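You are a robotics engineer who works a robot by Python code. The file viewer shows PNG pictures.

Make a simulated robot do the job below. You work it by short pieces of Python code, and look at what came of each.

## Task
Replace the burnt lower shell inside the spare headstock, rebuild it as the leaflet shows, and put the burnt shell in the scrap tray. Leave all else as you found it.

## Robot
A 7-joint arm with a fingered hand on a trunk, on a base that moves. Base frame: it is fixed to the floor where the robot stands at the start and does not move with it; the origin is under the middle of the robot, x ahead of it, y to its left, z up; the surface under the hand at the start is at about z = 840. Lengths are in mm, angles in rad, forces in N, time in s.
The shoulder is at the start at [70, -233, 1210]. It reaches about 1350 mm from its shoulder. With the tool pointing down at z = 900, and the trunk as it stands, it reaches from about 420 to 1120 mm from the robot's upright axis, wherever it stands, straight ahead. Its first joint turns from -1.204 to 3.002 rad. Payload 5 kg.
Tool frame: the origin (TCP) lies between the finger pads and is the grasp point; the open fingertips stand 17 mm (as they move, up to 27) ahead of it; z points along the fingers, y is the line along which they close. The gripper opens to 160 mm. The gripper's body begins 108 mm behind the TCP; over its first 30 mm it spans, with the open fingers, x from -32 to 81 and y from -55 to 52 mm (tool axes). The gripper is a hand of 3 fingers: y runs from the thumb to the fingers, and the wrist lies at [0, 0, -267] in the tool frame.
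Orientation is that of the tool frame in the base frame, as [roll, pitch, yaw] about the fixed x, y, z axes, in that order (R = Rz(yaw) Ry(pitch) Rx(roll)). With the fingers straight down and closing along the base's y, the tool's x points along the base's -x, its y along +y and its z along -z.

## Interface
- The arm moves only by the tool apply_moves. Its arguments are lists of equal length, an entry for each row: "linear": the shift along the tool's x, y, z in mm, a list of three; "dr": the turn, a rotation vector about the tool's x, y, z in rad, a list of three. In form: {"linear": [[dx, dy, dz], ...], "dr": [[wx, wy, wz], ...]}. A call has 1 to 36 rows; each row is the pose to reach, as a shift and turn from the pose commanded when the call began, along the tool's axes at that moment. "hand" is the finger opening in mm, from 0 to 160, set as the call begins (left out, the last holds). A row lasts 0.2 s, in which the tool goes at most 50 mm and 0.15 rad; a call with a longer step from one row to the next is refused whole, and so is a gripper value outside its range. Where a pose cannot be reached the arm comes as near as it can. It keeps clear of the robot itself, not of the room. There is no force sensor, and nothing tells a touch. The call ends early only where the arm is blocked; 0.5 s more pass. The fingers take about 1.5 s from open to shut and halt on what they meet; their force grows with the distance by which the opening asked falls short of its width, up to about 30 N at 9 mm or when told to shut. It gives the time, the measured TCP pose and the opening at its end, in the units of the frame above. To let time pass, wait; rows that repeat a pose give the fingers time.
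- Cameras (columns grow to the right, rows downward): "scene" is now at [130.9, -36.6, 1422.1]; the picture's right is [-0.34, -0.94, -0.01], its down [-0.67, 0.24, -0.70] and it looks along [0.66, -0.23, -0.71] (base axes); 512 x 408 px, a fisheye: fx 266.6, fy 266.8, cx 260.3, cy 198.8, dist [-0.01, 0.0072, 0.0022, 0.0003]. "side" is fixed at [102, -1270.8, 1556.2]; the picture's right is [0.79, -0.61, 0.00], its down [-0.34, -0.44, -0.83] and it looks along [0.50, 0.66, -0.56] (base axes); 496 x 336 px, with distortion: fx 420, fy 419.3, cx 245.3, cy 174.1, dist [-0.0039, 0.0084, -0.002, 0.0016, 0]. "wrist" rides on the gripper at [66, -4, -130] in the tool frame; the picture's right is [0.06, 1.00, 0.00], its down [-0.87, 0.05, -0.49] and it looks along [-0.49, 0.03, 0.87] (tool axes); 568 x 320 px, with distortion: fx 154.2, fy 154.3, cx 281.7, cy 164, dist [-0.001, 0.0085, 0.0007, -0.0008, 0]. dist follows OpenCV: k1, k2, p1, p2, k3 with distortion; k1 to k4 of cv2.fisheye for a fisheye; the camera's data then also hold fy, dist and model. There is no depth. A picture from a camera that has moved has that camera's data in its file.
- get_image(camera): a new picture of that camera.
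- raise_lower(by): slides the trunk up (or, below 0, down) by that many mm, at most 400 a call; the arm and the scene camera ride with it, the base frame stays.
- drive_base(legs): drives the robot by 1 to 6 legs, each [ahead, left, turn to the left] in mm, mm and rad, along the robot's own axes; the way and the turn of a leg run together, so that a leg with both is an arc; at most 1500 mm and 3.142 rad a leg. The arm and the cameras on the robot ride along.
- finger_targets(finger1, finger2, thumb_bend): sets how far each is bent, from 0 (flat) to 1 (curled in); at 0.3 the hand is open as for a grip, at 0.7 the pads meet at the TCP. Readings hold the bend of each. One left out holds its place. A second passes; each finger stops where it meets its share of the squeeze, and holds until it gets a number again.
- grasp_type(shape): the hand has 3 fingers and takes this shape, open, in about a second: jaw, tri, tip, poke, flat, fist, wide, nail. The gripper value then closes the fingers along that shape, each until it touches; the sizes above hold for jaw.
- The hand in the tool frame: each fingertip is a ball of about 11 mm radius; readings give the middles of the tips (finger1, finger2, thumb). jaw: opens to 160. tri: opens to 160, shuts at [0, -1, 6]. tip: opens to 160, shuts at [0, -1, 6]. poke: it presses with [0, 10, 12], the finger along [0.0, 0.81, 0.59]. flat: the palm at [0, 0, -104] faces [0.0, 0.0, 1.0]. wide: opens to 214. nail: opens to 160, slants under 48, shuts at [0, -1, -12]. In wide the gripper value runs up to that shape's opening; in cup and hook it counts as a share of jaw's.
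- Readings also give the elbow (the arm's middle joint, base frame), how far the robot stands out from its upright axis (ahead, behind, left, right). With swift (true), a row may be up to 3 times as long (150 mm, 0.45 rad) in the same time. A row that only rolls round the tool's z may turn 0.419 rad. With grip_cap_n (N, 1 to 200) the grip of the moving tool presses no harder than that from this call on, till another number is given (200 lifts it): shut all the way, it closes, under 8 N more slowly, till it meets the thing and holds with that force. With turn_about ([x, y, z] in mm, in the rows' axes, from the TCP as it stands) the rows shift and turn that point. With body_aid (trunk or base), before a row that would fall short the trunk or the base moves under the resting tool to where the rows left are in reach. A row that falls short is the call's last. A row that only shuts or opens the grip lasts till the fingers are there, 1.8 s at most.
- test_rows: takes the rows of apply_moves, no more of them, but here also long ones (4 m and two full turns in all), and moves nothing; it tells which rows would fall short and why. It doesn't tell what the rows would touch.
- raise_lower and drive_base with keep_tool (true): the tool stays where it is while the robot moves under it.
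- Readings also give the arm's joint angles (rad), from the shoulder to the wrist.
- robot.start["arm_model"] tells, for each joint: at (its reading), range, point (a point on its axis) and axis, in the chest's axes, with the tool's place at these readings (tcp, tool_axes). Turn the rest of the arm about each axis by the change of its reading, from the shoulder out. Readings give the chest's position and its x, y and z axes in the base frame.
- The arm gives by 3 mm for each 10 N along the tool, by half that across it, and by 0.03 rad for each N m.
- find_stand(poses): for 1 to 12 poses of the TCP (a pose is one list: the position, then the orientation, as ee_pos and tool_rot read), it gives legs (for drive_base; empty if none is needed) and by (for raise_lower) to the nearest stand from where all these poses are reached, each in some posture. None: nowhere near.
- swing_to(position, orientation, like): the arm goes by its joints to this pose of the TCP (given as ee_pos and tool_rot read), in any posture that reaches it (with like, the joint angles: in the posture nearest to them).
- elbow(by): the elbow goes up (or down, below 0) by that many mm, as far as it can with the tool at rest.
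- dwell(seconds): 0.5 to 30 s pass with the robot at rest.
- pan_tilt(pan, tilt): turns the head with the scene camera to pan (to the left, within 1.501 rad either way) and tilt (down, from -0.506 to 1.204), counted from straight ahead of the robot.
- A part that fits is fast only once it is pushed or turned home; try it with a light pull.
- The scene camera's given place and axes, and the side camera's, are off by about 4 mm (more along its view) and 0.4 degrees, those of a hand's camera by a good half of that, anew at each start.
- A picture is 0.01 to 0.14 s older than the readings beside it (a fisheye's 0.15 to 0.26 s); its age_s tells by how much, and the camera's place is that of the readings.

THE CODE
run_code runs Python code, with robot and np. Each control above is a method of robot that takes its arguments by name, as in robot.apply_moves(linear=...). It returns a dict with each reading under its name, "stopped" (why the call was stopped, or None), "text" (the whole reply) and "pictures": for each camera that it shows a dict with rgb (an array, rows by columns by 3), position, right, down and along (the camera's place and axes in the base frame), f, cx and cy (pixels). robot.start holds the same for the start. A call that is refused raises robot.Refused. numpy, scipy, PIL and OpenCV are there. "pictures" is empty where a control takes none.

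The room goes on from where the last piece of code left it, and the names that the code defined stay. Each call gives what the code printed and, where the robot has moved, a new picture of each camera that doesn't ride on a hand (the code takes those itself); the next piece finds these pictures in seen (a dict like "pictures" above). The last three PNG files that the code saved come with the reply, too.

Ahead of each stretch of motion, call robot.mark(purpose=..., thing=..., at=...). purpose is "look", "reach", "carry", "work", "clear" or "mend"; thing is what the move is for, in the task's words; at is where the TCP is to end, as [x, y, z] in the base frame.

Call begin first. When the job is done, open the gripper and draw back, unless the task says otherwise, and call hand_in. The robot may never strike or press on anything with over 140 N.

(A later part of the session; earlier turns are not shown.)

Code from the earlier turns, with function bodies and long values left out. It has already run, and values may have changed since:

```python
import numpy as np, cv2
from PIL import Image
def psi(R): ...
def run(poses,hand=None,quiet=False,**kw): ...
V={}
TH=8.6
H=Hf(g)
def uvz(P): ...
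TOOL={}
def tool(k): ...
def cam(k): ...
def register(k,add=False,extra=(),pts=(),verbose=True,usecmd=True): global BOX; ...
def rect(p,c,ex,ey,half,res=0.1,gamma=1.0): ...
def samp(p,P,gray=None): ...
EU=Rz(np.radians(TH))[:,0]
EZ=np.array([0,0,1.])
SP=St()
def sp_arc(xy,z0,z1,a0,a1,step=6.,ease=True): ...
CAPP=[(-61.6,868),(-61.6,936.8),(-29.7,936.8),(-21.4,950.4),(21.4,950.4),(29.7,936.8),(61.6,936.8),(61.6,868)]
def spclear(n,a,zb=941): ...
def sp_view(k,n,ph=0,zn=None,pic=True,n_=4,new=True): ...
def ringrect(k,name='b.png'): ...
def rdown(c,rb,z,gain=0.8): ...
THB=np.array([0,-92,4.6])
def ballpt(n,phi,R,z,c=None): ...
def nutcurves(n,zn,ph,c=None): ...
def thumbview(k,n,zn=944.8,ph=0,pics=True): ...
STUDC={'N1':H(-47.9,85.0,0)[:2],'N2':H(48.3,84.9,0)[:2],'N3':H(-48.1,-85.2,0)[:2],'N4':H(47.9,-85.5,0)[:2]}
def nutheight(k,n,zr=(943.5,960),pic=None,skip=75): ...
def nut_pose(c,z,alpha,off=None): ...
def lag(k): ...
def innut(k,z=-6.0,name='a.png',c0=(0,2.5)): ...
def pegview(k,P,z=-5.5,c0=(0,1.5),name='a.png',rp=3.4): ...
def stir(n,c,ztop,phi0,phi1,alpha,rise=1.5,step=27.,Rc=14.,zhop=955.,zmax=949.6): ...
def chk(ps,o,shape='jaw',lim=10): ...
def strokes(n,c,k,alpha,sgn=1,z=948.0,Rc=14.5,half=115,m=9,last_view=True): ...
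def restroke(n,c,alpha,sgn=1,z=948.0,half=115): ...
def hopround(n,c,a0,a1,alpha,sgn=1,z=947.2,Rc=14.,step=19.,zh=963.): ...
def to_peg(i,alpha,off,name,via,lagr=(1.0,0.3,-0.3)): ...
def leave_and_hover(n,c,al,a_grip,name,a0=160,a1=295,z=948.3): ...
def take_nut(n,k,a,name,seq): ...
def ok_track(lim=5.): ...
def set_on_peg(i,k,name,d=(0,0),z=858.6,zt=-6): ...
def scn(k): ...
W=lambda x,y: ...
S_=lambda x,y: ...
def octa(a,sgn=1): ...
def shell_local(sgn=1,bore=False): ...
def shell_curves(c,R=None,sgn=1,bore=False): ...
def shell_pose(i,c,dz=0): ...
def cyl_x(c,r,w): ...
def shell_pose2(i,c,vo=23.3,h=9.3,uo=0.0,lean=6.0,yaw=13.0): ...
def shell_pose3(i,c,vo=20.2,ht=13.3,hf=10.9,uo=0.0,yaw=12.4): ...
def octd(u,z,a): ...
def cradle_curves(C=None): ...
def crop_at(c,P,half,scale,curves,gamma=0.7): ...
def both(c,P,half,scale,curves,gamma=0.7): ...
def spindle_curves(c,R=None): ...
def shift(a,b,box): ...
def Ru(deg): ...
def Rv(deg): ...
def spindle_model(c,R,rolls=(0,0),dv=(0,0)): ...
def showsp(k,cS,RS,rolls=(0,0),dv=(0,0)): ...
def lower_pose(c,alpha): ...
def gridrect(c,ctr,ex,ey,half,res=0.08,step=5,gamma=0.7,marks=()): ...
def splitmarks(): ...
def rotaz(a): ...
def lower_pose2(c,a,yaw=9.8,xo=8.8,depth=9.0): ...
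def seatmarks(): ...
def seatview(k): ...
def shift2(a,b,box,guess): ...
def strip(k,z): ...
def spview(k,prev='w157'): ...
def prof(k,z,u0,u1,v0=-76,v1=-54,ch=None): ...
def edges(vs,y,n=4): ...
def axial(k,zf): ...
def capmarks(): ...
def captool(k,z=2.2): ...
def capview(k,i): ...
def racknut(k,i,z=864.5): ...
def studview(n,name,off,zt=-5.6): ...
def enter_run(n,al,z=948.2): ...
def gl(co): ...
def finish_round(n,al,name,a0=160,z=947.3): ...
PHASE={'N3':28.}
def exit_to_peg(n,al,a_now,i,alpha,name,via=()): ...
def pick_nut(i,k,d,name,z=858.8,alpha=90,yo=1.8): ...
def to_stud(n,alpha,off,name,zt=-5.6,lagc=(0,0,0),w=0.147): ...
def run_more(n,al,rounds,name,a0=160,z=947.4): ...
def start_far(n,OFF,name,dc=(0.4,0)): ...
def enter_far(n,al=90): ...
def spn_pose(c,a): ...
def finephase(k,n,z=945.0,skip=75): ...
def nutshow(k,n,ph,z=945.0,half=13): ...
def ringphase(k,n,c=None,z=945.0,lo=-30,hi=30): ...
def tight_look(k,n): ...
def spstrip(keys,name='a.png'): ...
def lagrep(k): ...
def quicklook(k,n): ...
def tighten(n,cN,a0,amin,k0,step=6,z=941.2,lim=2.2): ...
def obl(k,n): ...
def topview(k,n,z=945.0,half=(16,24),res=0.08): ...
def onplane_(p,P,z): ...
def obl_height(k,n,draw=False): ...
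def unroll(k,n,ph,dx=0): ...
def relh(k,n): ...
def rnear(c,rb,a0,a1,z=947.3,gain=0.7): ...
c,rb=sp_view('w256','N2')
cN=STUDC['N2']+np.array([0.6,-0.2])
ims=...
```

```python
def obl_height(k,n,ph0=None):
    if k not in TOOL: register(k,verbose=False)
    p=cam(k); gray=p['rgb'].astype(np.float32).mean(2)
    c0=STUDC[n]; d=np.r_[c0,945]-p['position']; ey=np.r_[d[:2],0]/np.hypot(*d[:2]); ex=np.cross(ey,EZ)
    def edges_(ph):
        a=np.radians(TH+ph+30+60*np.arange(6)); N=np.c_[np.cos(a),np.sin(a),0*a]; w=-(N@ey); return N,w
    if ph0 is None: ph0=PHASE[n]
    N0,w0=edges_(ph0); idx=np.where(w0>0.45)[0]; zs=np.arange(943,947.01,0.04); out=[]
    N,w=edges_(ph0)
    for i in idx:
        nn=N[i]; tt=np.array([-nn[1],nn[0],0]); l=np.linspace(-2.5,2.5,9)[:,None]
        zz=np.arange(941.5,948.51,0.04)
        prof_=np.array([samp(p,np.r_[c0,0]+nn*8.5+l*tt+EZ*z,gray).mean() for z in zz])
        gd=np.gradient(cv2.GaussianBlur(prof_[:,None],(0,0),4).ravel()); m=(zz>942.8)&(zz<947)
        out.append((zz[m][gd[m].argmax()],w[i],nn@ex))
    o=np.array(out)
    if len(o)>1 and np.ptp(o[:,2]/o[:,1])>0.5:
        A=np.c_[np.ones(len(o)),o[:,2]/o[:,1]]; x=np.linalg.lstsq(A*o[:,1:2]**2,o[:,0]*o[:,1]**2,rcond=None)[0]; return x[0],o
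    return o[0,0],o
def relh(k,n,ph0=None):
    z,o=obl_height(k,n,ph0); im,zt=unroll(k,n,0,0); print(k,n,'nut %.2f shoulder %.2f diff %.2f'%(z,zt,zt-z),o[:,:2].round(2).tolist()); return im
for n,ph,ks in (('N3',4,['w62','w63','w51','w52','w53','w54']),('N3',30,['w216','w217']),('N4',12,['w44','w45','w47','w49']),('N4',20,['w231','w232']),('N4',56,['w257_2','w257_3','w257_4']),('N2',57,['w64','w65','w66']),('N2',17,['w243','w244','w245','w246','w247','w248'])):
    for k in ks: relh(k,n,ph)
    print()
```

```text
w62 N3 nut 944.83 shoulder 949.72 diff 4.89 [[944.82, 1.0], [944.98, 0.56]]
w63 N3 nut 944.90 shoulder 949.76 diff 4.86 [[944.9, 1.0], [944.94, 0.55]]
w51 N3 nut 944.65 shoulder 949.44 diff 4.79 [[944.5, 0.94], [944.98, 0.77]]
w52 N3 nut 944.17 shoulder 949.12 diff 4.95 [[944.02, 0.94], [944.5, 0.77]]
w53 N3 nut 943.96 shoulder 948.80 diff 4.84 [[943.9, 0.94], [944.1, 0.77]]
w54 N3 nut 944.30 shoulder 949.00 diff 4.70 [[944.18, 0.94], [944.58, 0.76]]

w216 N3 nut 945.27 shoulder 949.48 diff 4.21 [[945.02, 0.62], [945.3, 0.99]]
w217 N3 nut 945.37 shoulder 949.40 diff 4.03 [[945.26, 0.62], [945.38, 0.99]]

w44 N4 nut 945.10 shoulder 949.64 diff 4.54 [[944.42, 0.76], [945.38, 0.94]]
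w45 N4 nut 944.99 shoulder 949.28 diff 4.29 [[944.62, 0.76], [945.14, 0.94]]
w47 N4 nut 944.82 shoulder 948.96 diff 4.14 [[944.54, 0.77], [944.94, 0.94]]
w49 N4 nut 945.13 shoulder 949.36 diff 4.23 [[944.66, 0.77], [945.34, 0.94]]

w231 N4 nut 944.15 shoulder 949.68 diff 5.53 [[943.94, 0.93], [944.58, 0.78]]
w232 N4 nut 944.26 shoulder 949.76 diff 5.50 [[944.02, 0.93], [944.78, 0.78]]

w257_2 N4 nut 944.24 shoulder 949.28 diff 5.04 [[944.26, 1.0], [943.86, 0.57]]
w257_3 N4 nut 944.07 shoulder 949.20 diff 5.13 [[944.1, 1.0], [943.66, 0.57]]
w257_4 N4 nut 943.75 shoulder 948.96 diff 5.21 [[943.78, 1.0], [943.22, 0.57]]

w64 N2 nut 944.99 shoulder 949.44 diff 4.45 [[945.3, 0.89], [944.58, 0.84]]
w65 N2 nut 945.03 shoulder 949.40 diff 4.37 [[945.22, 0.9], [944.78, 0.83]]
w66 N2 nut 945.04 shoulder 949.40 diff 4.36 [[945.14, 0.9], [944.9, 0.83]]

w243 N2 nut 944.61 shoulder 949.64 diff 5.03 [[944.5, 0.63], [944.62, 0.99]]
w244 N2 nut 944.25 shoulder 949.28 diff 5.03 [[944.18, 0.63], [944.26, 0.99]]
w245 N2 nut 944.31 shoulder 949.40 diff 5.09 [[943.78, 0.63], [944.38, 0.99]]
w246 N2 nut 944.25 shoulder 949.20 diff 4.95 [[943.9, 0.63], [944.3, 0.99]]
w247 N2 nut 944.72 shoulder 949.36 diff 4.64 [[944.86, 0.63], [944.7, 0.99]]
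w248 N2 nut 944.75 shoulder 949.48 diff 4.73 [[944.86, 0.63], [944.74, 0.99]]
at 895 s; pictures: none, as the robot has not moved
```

```python
def faceview(k,n,ph0):
    p=cam(k); c0=STUDC[n]; d=np.r_[c0,945]-p['position']; ey=np.r_[d[:2],0]/np.hypot(*d[:2])
    a=np.radians(TH+ph0+30+60*np.arange(6)); N=np.c_[np.cos(a),np.sin(a),0*a]; w=-(N@ey); nn=N[w.argmax()]; tt=np.cross(EZ,nn)
    im=np.ascontiguousarray(rect(p,np.r_[c0,944]+nn*8.5,tt,EZ,(6.5,12),0.04,gamma=0.7)); zz=944+np.arange(12,-12.001,-0.04)
    f=im.astype(float)[:,110:-110].mean(1); gr=cv2.GaussianBlur(f[:,None,:].astype(np.float32),(0,0),4)[:,0]; gd=np.gradient(gr,axis=0)
    m=(zz>943)&(zz<946.5); zt=zz[m][gd.mean(1)[m].argmin()]
    m=(zz>935)&(zz<938.5); zb=zz[m][gd[:,1][m].argmax()]
    for z in (zt,zb): y=int((956-z)/0.04); cv2.line(im,(0,y),(60,y),(255,0,0),1)
    cv2.putText(im,k+' '+n,(5,20),0,0.6,(255,255,0),2)
    _,zs=unroll(k,n,0,0)
    print(k,n,'top %.2f bottom %.2f face %.2f | shoulder-top %.2f shoulder-bottom %.2f'%(zt,zb,zt-zb,zs-zt,zs-zb)); return im
ims=[faceview(k,n,ph) for n,ph,ks in (('N3',4,['w62','w63','w54']),('N3',30,['w216']),('N4',12,['w45','w49']),('N4',56,['w257_2','w257_3','w257_4']),('N2',17,['w246','w247','w248'])) for k in ks]
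Image.fromarray(np.vstack([np.hstack(ims[:6]),np.hstack(ims[6:])])).save('a.png')
```

```text
w62 N3 top 944.76 bottom 937.36 face 7.40 | shoulder-top 4.96 shoulder-bottom 12.36
w63 N3 top 944.80 bottom 937.44 face 7.36 | shoulder-top 4.96 shoulder-bottom 12.32
w54 N3 top 944.12 bottom 936.68 face 7.44 | shoulder-top 4.88 shoulder-bottom 12.32
w216 N3 top 945.16 bottom 937.96 face 7.20 | shoulder-top 4.32 shoulder-bottom 11.52
w45 N4 top 944.96 bottom 937.80 face 7.16 | shoulder-top 4.32 shoulder-bottom 11.48
w49 N4 top 945.24 bottom 937.88 face 7.36 | shoulder-top 4.12 shoulder-bottom 11.48
w257_2 N4 top 944.20 bottom 936.60 face 7.60 | shoulder-top 5.08 shoulder-bottom 12.68
w257_3 N4 top 944.04 bottom 936.52 face 7.52 | shoulder-top 5.16 shoulder-bottom 12.68
w257_4 N4 top 943.68 bottom 936.24 face 7.44 | shoulder-top 5.28 shoulder-bottom 12.72
w246 N2 top 944.24 bottom 936.72 face 7.52 | shoulder-top 4.96 shoulder-bottom 12.48
w247 N2 top 944.64 bottom 937.12 face 7.52 | shoulder-top 4.72 shoulder-bottom 12.24
w248 N2 top 944.68 bottom 937.20 face 7.48 | shoulder-top 4.80 shoulder-bottom 12.28
at 895 s; pictures: a.png
```

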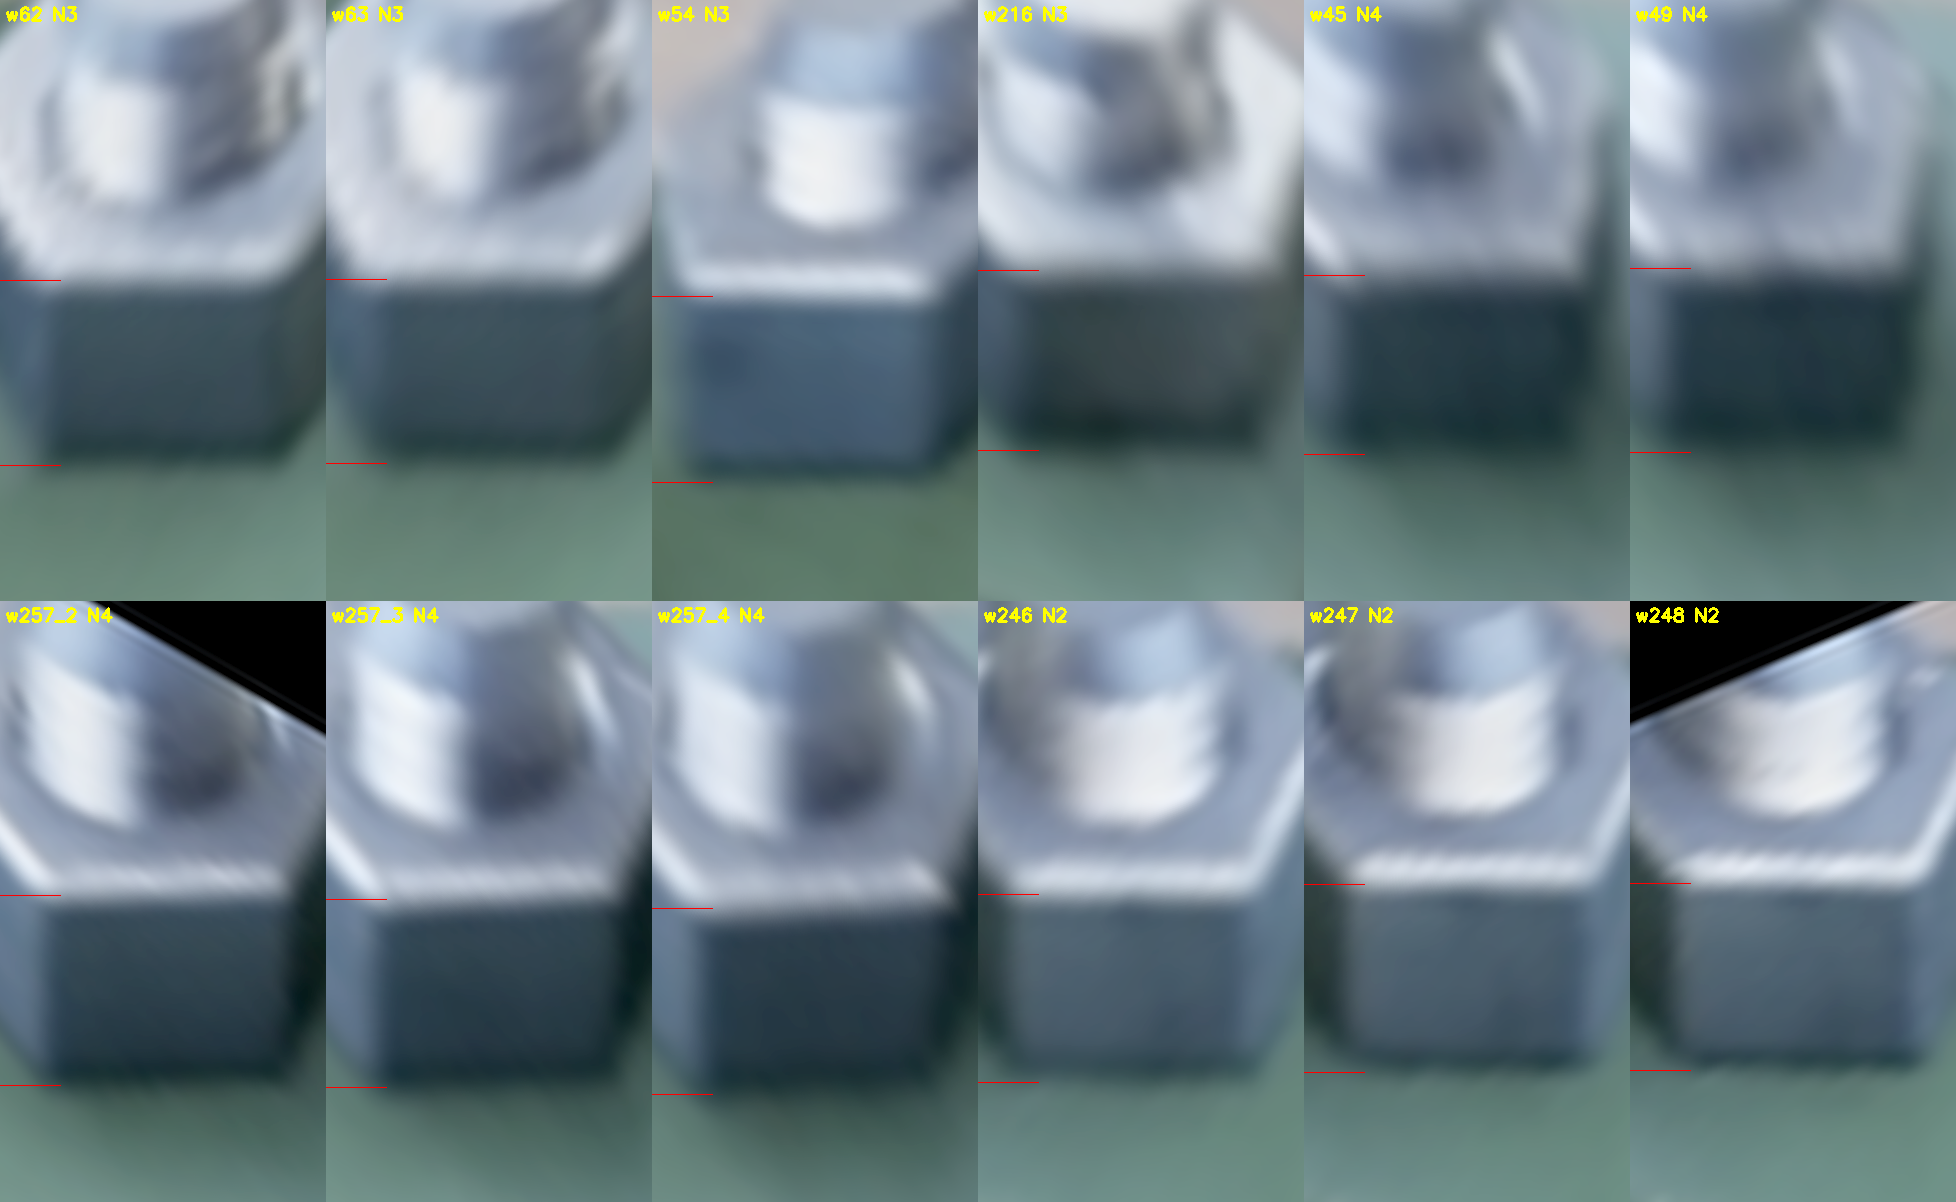

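```python
for n,ks in (('N3',['w205','w206','w207','w208','w209','w210','w211']),('N1',['w217','w218','w219','w219b','w220','w220b']),('N4',['w225','w226','w227','w227b','w228','w228b']),('N2',['w233','w234','w235','w235b','w236','w237','w237b'])):
    for k in ks:
        pt,Rt=tool(k); B=uvz(pt+Rt@THB); d=B-uvz(np.r_[STUDC[n],0])
        print(n,k,nutheight(k,n),'ball R %.1f phi %.0f z %.1f'%(np.hypot(*d[:2]),np.degrees(np.arctan2(d[1],d[0]))%360,B[2]),V[k]['tips'][2], 'a %.0f'%(psi(Rt)-TH))
    print()
for k in ('w223','w224','w231','w232','w233'):
    for n in ('N1','N3'):
        a,d,uv=obl(k,n)
        if a>35 and 8<uv[0]<560 and 8<uv[1]<270: faceview(k,n,30)
```

```text
N3 w205 (np.float64(951.1), np.float64(6.0), 52.1) ball R 93.4 phi 275 z 940.9 [ -0.2 -14.7 -13.1] a 5
N3 w206 (np.float64(950.9), np.float64(4.0), 53.0) ball R 94.2 phi 274 z 942.1 [  0.1 -14.2 -13.3] a 4
N3 w207 (np.float64(948.7), np.float64(28.0), 60.6) ball R 15.3 phi 204 z 949.3 [ -0.8 -95.8   3. ] a -90
N3 w208 (np.float64(944.9), np.float64(38.0), 57.8) ball R 16.3 phi 201 z 948.4 [  0.3 -93.    3.7] a -90
N3 w209 (np.float64(955.5), np.float64(50.0), 6.2) ball R 19.2 phi 43 z 960.9 [  0.5 -89.2   5.2] a -90
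N3 w210 (np.float64(944.3), np.float64(26.0), 57.2) ball R 15.5 phi 211 z 947.6 [  0.  -95.2   2.5] a -90
N3 w211 (np.float64(944.9), np.float64(30.0), 59.8) ball R 15.8 phi 182 z 949.2 [  0.1 -92.5   5.6] a -90

N1 w217 (np.float64(951.7), np.float64(58.0), 55.0) ball R 93.8 phi 270 z 941.4 [ -0.1 -14.6 -12.8] a -0
N1 w218 (np.float64(947.1), np.float64(2.0), 51.6) ball R 15.6 phi 202 z 947.6 [  0.3 -95.4   3.4] a -90
N1 w219 (np.float64(944.5), np.float64(12.0), 60.2) ball R 16.3 phi 214 z 947.8 [  1.  -94.    4.4] a -90
N1 w219b (np.float64(944.3), np.float64(36.0), 52.9) ball R 15.6 phi 184 z 948.2 [  1.  -94.    4.4] a -90
N1 w220 (np.float64(943.5), np.float64(28.0), 54.7) ball R 15.5 phi 212 z 948.5 [  0.  -95.7   4. ] a -90
N1 w220b (np.float64(943.5), np.float64(30.0), 58.2) ball R 16.2 phi 180 z 948.5 [ -0.2 -92.2   4.4] a -90

N4 w225 (np.float64(948.9), np.float64(24.0), 17.0) ball R 93.7 phi 0 z 941.6 [ -0.3 -14.9 -13.4] a 90
N4 w226 (np.float64(948.7), np.float64(16.0), 87.3) ball R 14.8 phi 21 z 948.8 [  0.1 -98.    2.2] a 90
N4 w227 (np.float64(945.3), np.float64(16.0), 92.8) ball R 16.1 phi 37 z 948.6 [  0.5 -93.4   3.4] a 90
N4 w227b (np.float64(945.1), np.float64(36.0), 87.2) ball R 15.9 phi 5 z 948.5 [ -0.3 -93.4   4.5] a 91
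N4 w228 (np.float64(944.9), np.float64(12.0), 88.9) ball R 13.9 phi 32 z 947.1 [ -0.2 -96.5   3. ] a 90
N4 w228b (np.float64(944.9), np.float64(12.0), 87.2) ball R 15.0 phi 359 z 949.3 [  0.  -93.7   4.2] a 90

N2 w233 (np.float64(949.1), np.float64(28.0), 21.5) ball R 93.3 phi 0 z 941.2 [  0.2 -15.  -13.1] a 90
N2 w234 (np.float64(948.5), np.float64(2.0), 75.9) ball R 14.1 phi 30 z 947.4 [ -0.2 -96.6   2.8] a 91
N2 w235 (np.float64(944.9), np.float64(44.0), 76.7) ball R 13.9 phi 37 z 947.8 [ -0.2 -95.5   3.1] a 90
N2 w235b (np.float64(945.5), np.float64(44.0), 79.3) ball R 15.2 phi 6 z 949.6 [  0.  -92.6   4.1] a 90
N2 w236 (np.float64(945.5), np.float64(26.0), 80.3) ball R 14.1 phi 5 z 947.6 [  0.5 -95.8   3. ] a 90
N2 w237 (np.float64(945.1), np.float64(18.0), 76.4) ball R 14.9 phi 30 z 946.6 [  0.5 -95.8   3. ] a 90
N2 w237b (np.float64(945.1), np.float64(16.0), 78.6) ball R 15.2 phi 358 z 948.0 [  0.1 -93.9   4.4] a 90

w223 N1 top 944.12 bottom 936.84 face 7.28 | shoulder-top 4.96 shoulder-bottom 12.24
w223 N3 top 943.88 bottom 937.08 face 6.80 | shoulder-top 5.32 shoulder-bottom 12.12
w224 N1 top 944.04 bottom 936.84 face 7.20 | shoulder-top 4.80 shoulder-bottom 12.00
w224 N3 top 944.52 bottom 937.36 face 7.16 | shoulder-top 5.12 shoulder-bottom 12.28
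w231 N1 top 943.48 bottom 935.92 face 7.56 | shoulder-top 5.52 shoulder-bottom 13.08
w231 N3 top 943.00 bottom 936.92 face 6.08 | shoulder-top 6.20 shoulder-bottom 12.28
w232 N1 top 944.00 bottom 935.00 face 9.00 | shoulder-top 5.76 shoulder-bottom 14.76
w232 N3 top 943.32 bottom 936.52 face 6.80 | shoulder-top 4.68 shoulder-bottom 11.48
w233 N1 top 944.48 bottom 937.28 face 7.20 | shoulder-top 2.48 shoulder-bottom 9.68
at 895 s; pictures: none, as the robot has not moved
```

```python
r=run(sp_arc(cN,940.7,940.9,-18.4,-30,step=4.),quiet=True); quicklook('w258','N2')
im1=[faceview('w258','N4',57),faceview('w49','N4',12),faceview('w50','N4',12)]
r=run(sp_arc(cN,940.9,940.9,-30,-60,step=5.),quiet=True); quicklook('w259','N2')
im1+=[faceview('w259','N3',32),faceview('w53','N3',4)]
Image.fromarray(np.hstack(im1)).save('b.png'); spstrip(['w258','w259'])
print(spclear('N2',-60,940),spclear('N2',-66,940),spclear('N2',63,940))
```

```text
w258 cmd -30.0 nut -27.9 d 2.1 lag [0.  0.3 0.3] meas [ 0.1  0.4 -0.6] [-3. -5. -4.] ring [88.5 -1.5 -6.2] rbz 939.9 open 4.0
w258 N4 top 944.00 bottom 936.80 face 7.20 | shoulder-top 5.52 shoulder-bottom 12.72
w49 N4 top 945.24 bottom 937.88 face 7.36 | shoulder-top 4.12 shoulder-bottom 11.48
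w50 N4 top 944.76 bottom 937.48 face 7.28 | shoulder-top 4.44 shoulder-bottom 11.72
w259 cmd -60.0 nut -56.5 d 3.5 lag [-0.1  0.5  1. ] meas [-0.1 -0.2  0.4] [-2. -1.  1.] ring [88.4 -2.1 -6.8] rbz 939.9 open 4.0
w259 N3 top 944.76 bottom 937.48 face 7.28 | shoulder-top 4.52 shoulder-bottom 11.80
w53 N3 top 943.84 bottom 936.40 face 7.44 | shoulder-top 4.96 shoulder-bottom 12.40
((40.2, 'spindle', [0.0, -41.0, -21.0]), (6.2, 'cap1')) ((32.3, 'spindle', [0.0, -41.0, -21.0]), (6.2, 'cap1')) ((12.7, 'pulley', [15.0, 42.0, -17.0]), (6.2, 'cap1'))
at 909 s; pictures: scene, side, b.png, a.png
```

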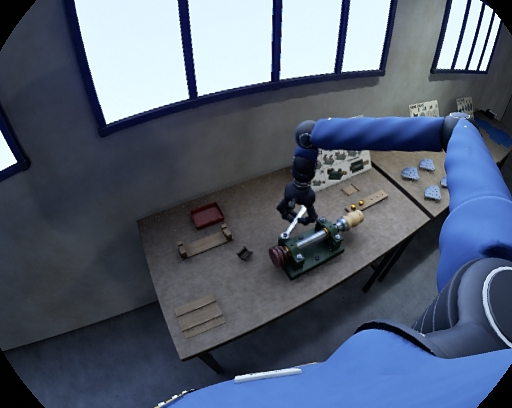

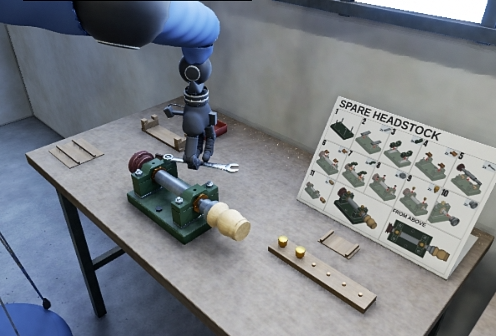

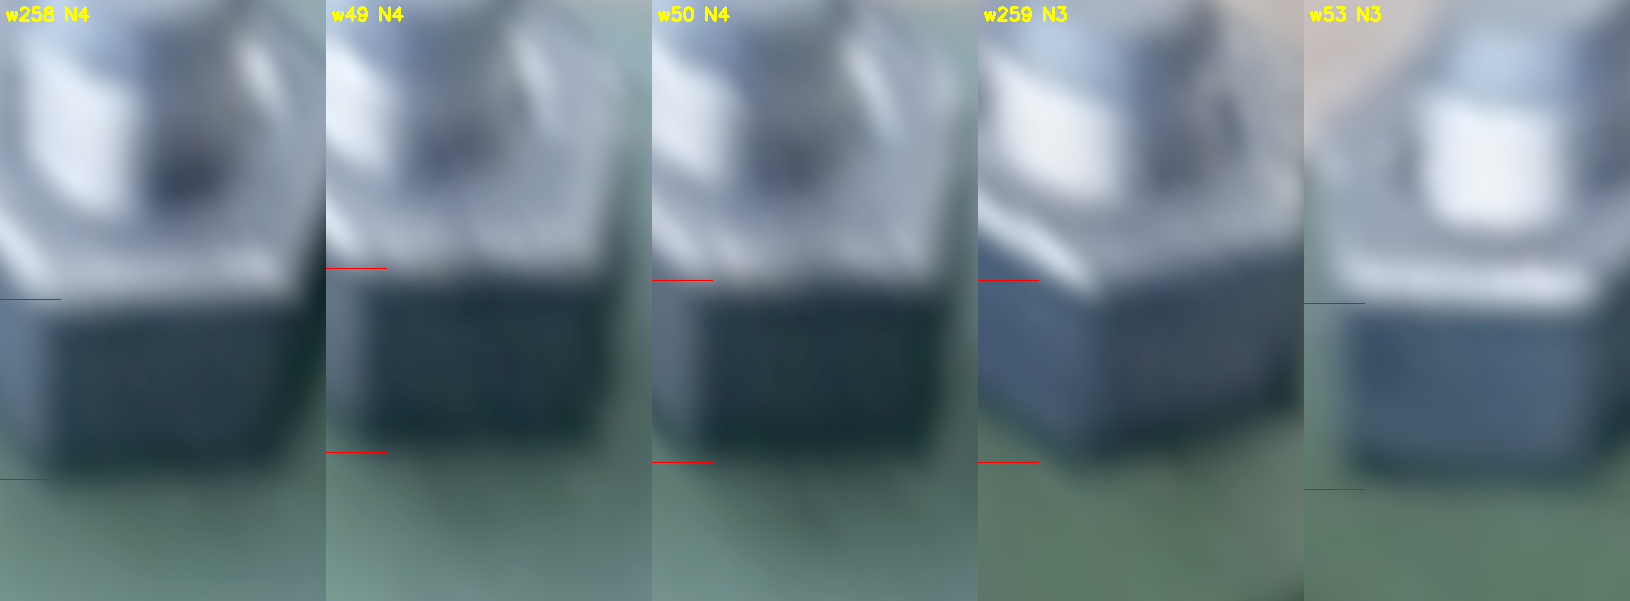

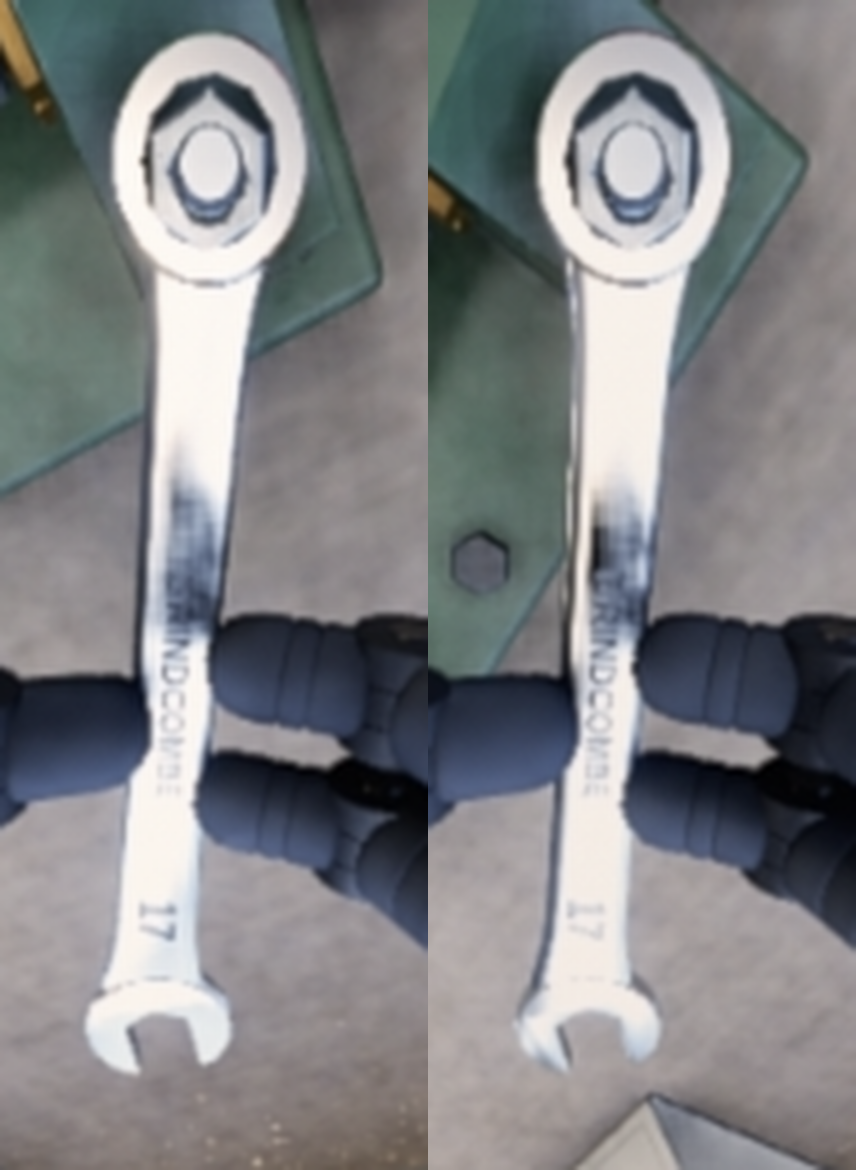

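```python
def band(k,n):
    im,zt=unroll(k,n,0,0); f=im.astype(float).mean(2); zs=954-0.04*np.arange(f.shape[0])
    m=(zs<zt-0.8)&(zs>zt-3.2); col=cv2.GaussianBlur(f[m].mean(0)[None,:],(0,0),8).ravel(); j=col[35:-20].argmax()+35
    pr=cv2.GaussianBlur(f[:,max(j-12,55 if j<60 else 0):j+25].mean(1)[:,None],(0,0),3).ravel(); gd=np.gradient(pr)
    m1=(zs<950.5)&(zs>947.8); m2=(zs<946.5)&(zs>943.2)
    z1=zs[m1][gd[m1].argmax()]; z2=zs[m2][gd[m2].argmin()]
    print(k,n,'band %.2f'%(z1-z2)); return im
ims=[]
for k in ('w51','w52','w53','w54','w62','w63','w259','w258','w216','w217'):
    uv=obl(k,'N3')[2]
    if 8<uv[0]<560 and 8<uv[1]<300: ims.append(band(k,'N3')); relh(k,'N3',4 if k in ('w51','w52','w53','w54','w62','w63') else 32)
Image.fromarray(np.hstack(ims)).save('a.png')
Image.fromarray(np.hstack([nutshow('w259','N3',32,945),nutshow('w216','N3',32,945.3),nutshow('w217','N3',32,945.3)])).save('b.png')
def shank_to_nuts(n,a):
    p,R=spn_pose(np.r_[STUDC[n],940],a); top=p+R@SP.top; ex=(R@SP.R)[:,0]; ey=(R@SP.R)[:,1]; o=[]
    for m in STUDC:
        if m==n: continue
        d=np.r_[STUDC[m],top[2]]-top; x,y=d@ex,d@ey
        if -225<x<0: o.append((m,round(abs(y)-(8 if x>-165 else 20)-9.8,1)))
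    return o
for a in (96,100,104,108,200,206): print(a,spclear('N3',a,940),shank_to_nuts('N3',a))
for a in (80,84,88,92): print('N1',a,spclear('N1',a,940))
```

```text
w51 N3 band 4.68
w51 N3 nut 944.65 shoulder 949.44 diff 4.79 [[944.5, 0.94], [944.98, 0.77]]
w52 N3 band 4.84
w52 N3 nut 944.17 shoulder 949.12 diff 4.95 [[944.02, 0.94], [944.5, 0.77]]
w53 N3 band 4.72
w53 N3 nut 943.96 shoulder 948.80 diff 4.84 [[943.9, 0.94], [944.1, 0.77]]
w54 N3 band 4.68
w54 N3 nut 944.30 shoulder 949.00 diff 4.70 [[944.18, 0.94], [944.58, 0.76]]
w62 N3 band 4.60
w62 N3 nut 944.83 shoulder 949.72 diff 4.89 [[944.82, 1.0], [944.98, 0.56]]
w63 N3 band 4.44
w63 N3 nut 944.90 shoulder 949.76 diff 4.86 [[944.9, 1.0], [944.94, 0.55]]
w259 N3 band 4.08
w259 N3 nut 944.72 shoulder 949.28 diff 4.56 [[944.74, 0.99], [944.54, 0.62]]
w216 N3 band 3.84
w216 N3 nut 945.26 shoulder 949.48 diff 4.22 [[945.02, 0.65], [945.3, 0.98]]
w217 N3 band 3.84
w217 N3 nut 945.36 shoulder 949.40 diff 4.04 [[945.22, 0.65], [945.38, 0.98]]
96 ((14.2, 'spindle', [0.0, -41.0, -21.0]), (6.2, 'cap1')) [('N1', np.float64(-11.8)), ('N2', np.float64(95.9))]
100 ((17.1, 'spindle', [0.0, -41.0, -21.0]), (6.2, 'cap2')) [('N1', np.float64(-0.0)), ('N2', np.float64(106.7))]
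104 ((20.8, 'spindle', [0.0, -41.0, -21.0]), (6.2, 'cap2')) [('N1', np.float64(11.6)), ('N2', np.float64(116.9))]
108 ((25.1, 'spindle', [0.0, -41.0, -21.0]), (6.2, 'cap2')) [('N1', np.float64(35.0)), ('N2', np.float64(126.4))]
200 ((47.5, 'cap2', [15.0, 16.0, -12.0]), (6.2, 'cap2')) []
206 ((46.7, 'cap2', [15.0, 16.0, -12.0]), (6.2, 'cap2')) []
N1 80 ((-2.0, 'pulley', [0.0, -41.0, -21.0]), (-2.1, 'pulley'))
N1 84 ((1.1, 'pulley', [0.0, -41.0, -21.0]), (1.6, 'pulley'))
N1 88 ((4.3, 'pulley', [0.0, -41.0, -21.0]), (5.6, 'pulley'))
N1 92 ((7.2, 'pulley', [0.0, -36.0, -19.0]), (6.2, 'cap1'))
at 909 s; pictures: b.png
```

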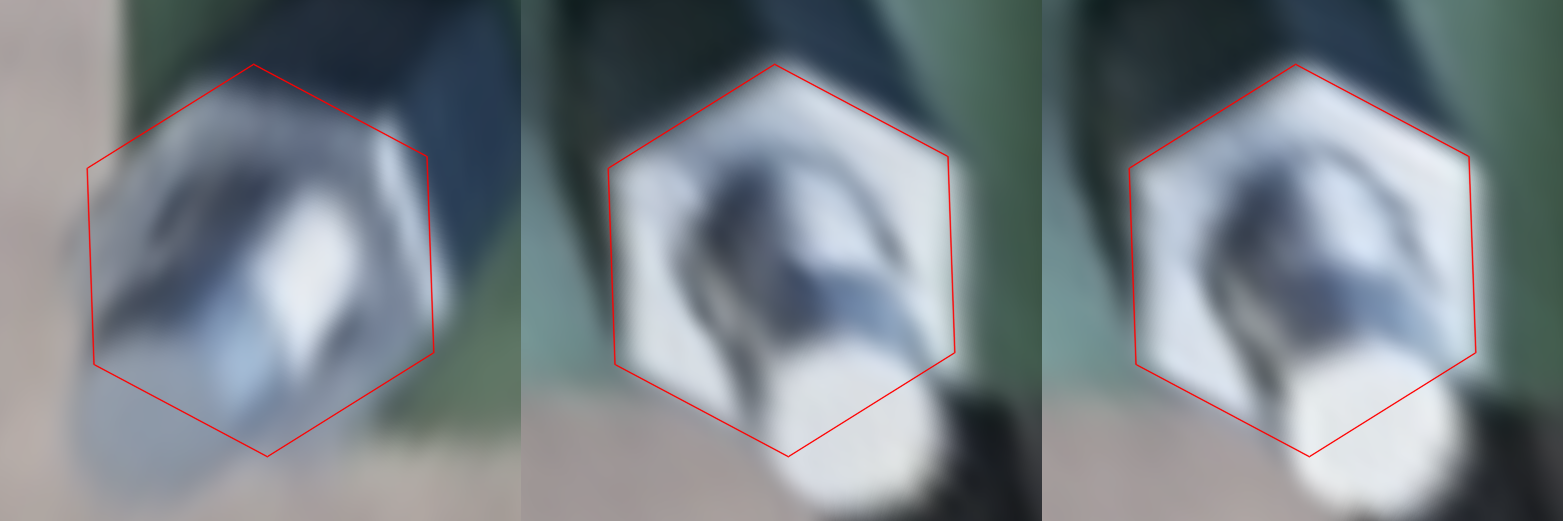

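```python
def lab(im,t): im=np.ascontiguousarray(cv2.resize(im,None,fx=0.55,fy=0.55,interpolation=cv2.INTER_AREA)); cv2.putText(im,t,(5,18),0,0.55,(255,255,0),2); return im
def nutstrip(n,ks,ph,z=945):
    out=[]
    for k in ks:
        if k not in TOOL: register(k,verbose=False)
        im=nutshow(k,n,ph,z); im=(255*(im/255.)**0.75).astype(np.uint8); out.append(lab(im,k+' '+n))
    return out
vis=lambda n,lo:[k for k in V if V[k].get('cam')=='wrist' and int(''.join(ch for ch in k.split('_')[0] if ch.isdigit()))>=lo and obl(k,n)[1]<270 and 8<obl(k,n)[2][0]<560 and 8<obl(k,n)[2][1]<265]
print('N3',vis('N3',210)); print('N1',vis('N1',220)); print('N4',vis('N4',228))
A=nutstrip('N3',vis('N3',211),32); B=nutstrip('N1',vis('N1',220),30,944.5)
def grid_(A,m=6):
    A=A+[A[0]*0]*(-len(A)%m); return np.vstack([np.hstack(A[i:i+m]) for i in range(0,len(A),m)])
Image.fromarray(grid_(A)).save('a.png'); Image.fromarray(grid_(B)).save('b.png')
```

```text
N3 ['w210', 'w211', 'w216', 'w217', 'w223', 'w224', 'w225', 'w225p', 'w226', 'w227', 'w227b', 'w228', 'w228b', 'w259']
N1 ['w220', 'w220b', 'w223', 'w224', 'w227', 'w231', 'w232', 'w233', 'w233p', 'w234', 'w235', 'w235b', 'w236', 'w237', 'w237b']
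N4 ['w228', 'w228b', 'w231', 'w232', 'w243', 'w244', 'w245', 'w246', 'w247', 'w248', 'w249', 'w250_0', 'w250_1', 'w250_2', 'w250_3', 'w250_4', 'w250_5', 'w250_6', 'w250_7', 'w251_0', 'w251_1', 'w252', 'w253', 'w257_2', 'w257_3', 'w257_4', 'w258', 'w259']
at 909 s; pictures: a.png, b.png
```

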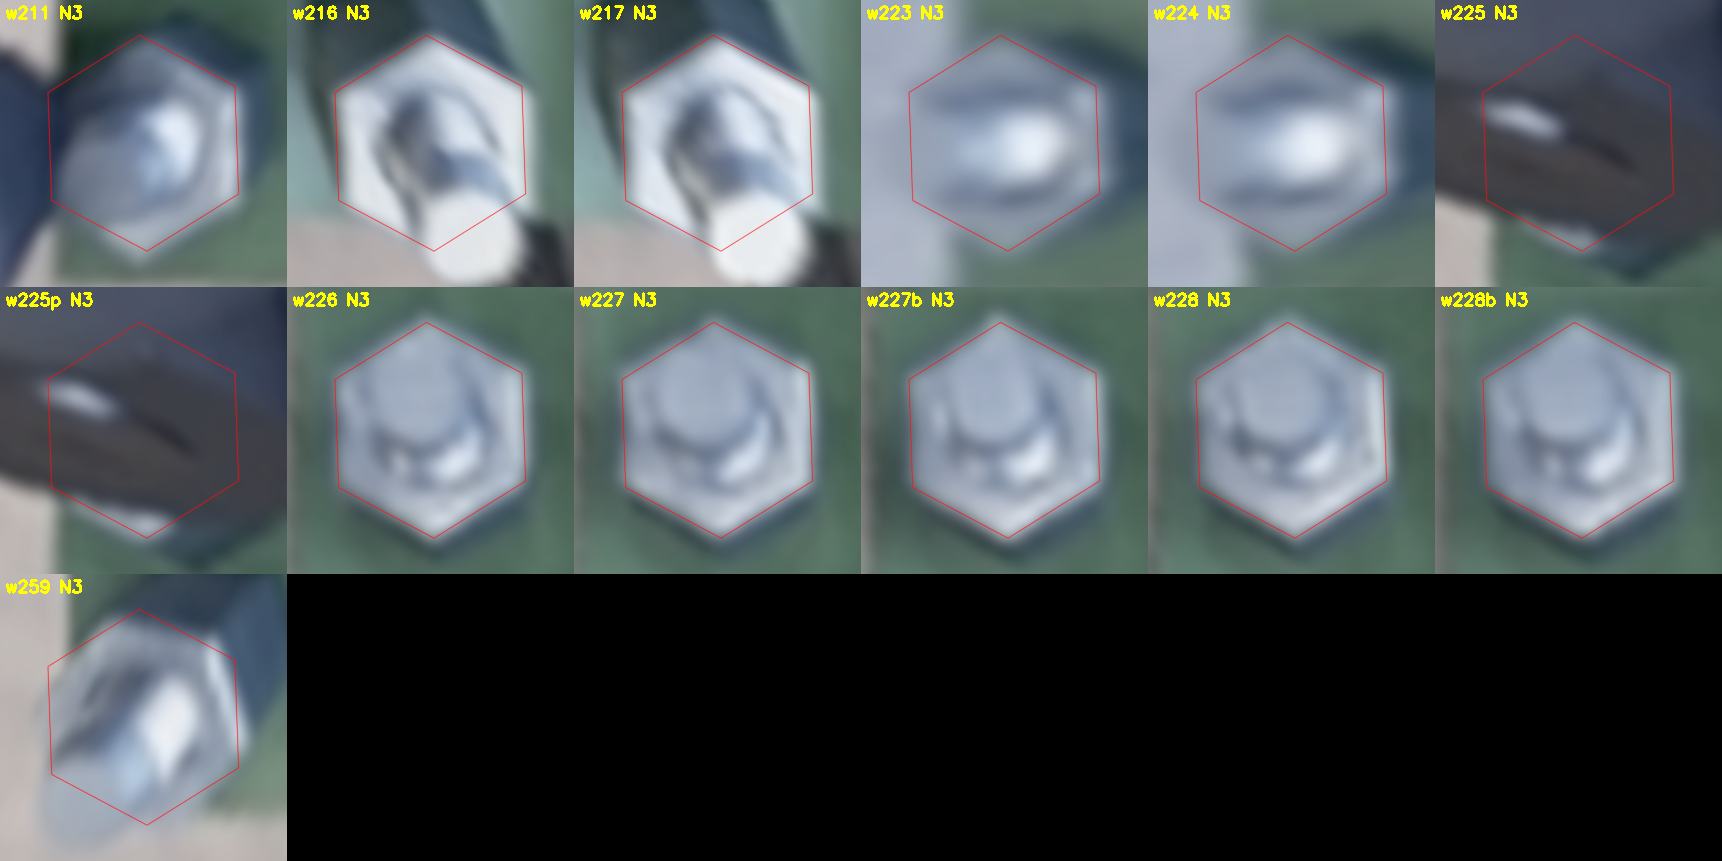

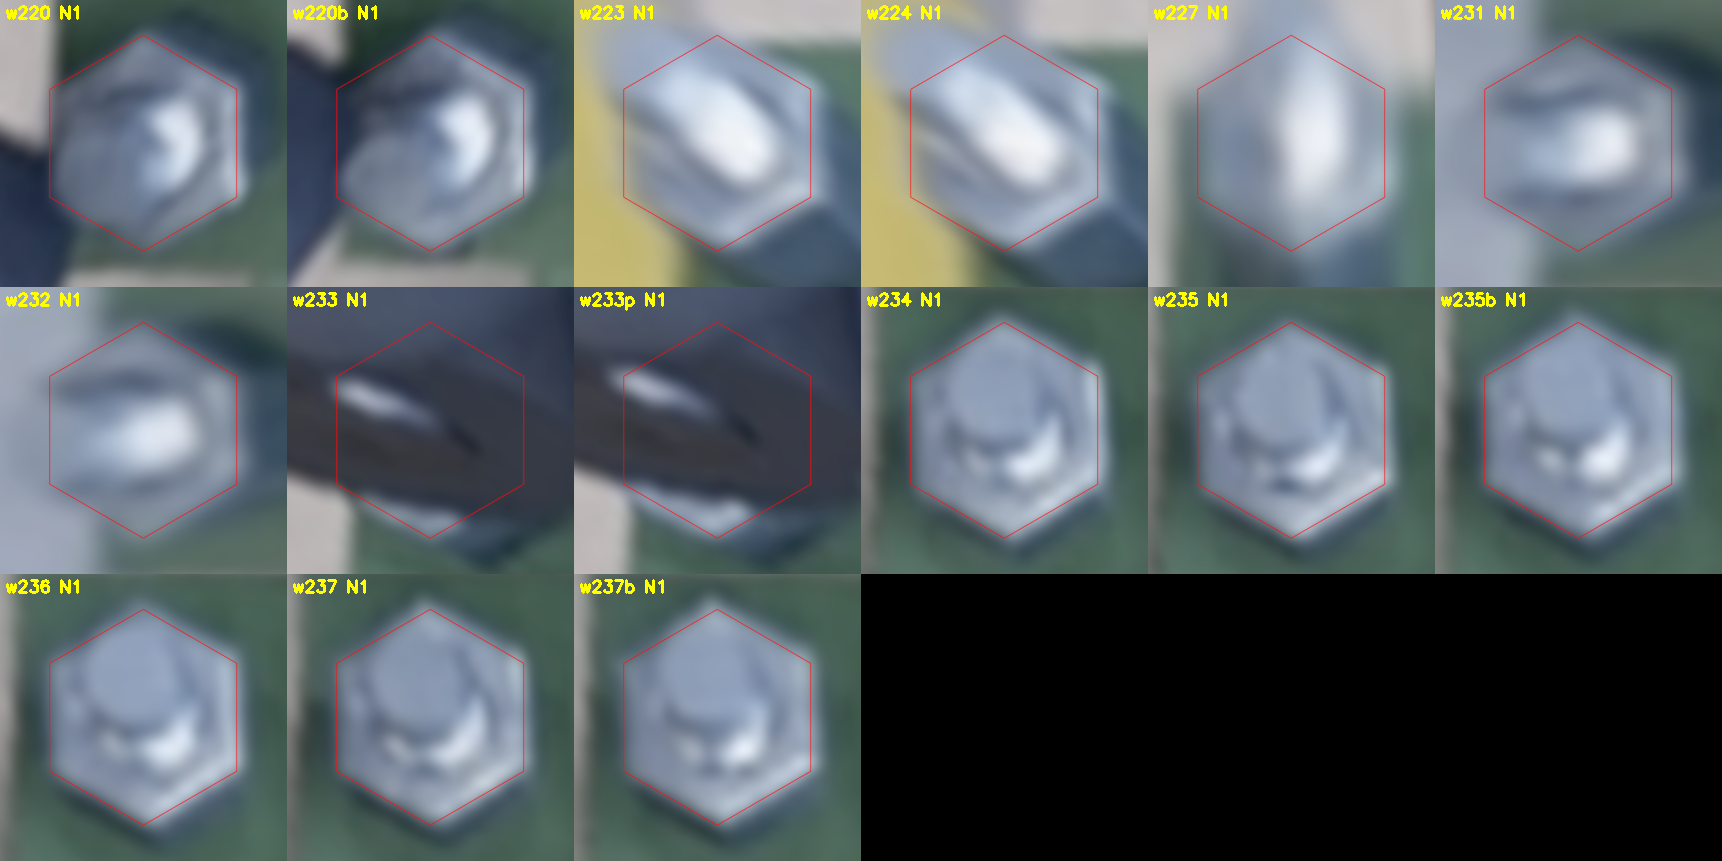

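```python
def endface(k,v=-68.2,half=(68,26),zc=930,res=0.08,sg=-1):
    if k not in TOOL: register(k,verbose=False)
    im=np.ascontiguousarray(rect(cam(k),H(0,v,zc),sg*EU,EZ,half,res,gamma=0.6)); cv2.putText(im,k,(5,25),0,0.9,(255,255,0),2)
    for z in (936.8,926,915): y=int((zc+half[1]-z)/res); cv2.line(im,(0,y),(40,y),(255,0,0),1); cv2.line(im,(im.shape[1]-40,y),(im.shape[1],y),(255,0,0),1)
    return im
Image.fromarray(np.vstack([endface('w50'),endface('w258')])).save('a.png')
Image.fromarray(np.vstack([endface('w53'),endface('w259')])).save('b.png')
print(CAPP)
```

```text
[(-61.6, 868), (-61.6, 936.8), (-29.7, 936.8), (-21.4, 950.4), (21.4, 950.4), (29.7, 936.8), (61.6, 936.8), (61.6, 868)]
at 909 s; pictures: a.png, b.png
```

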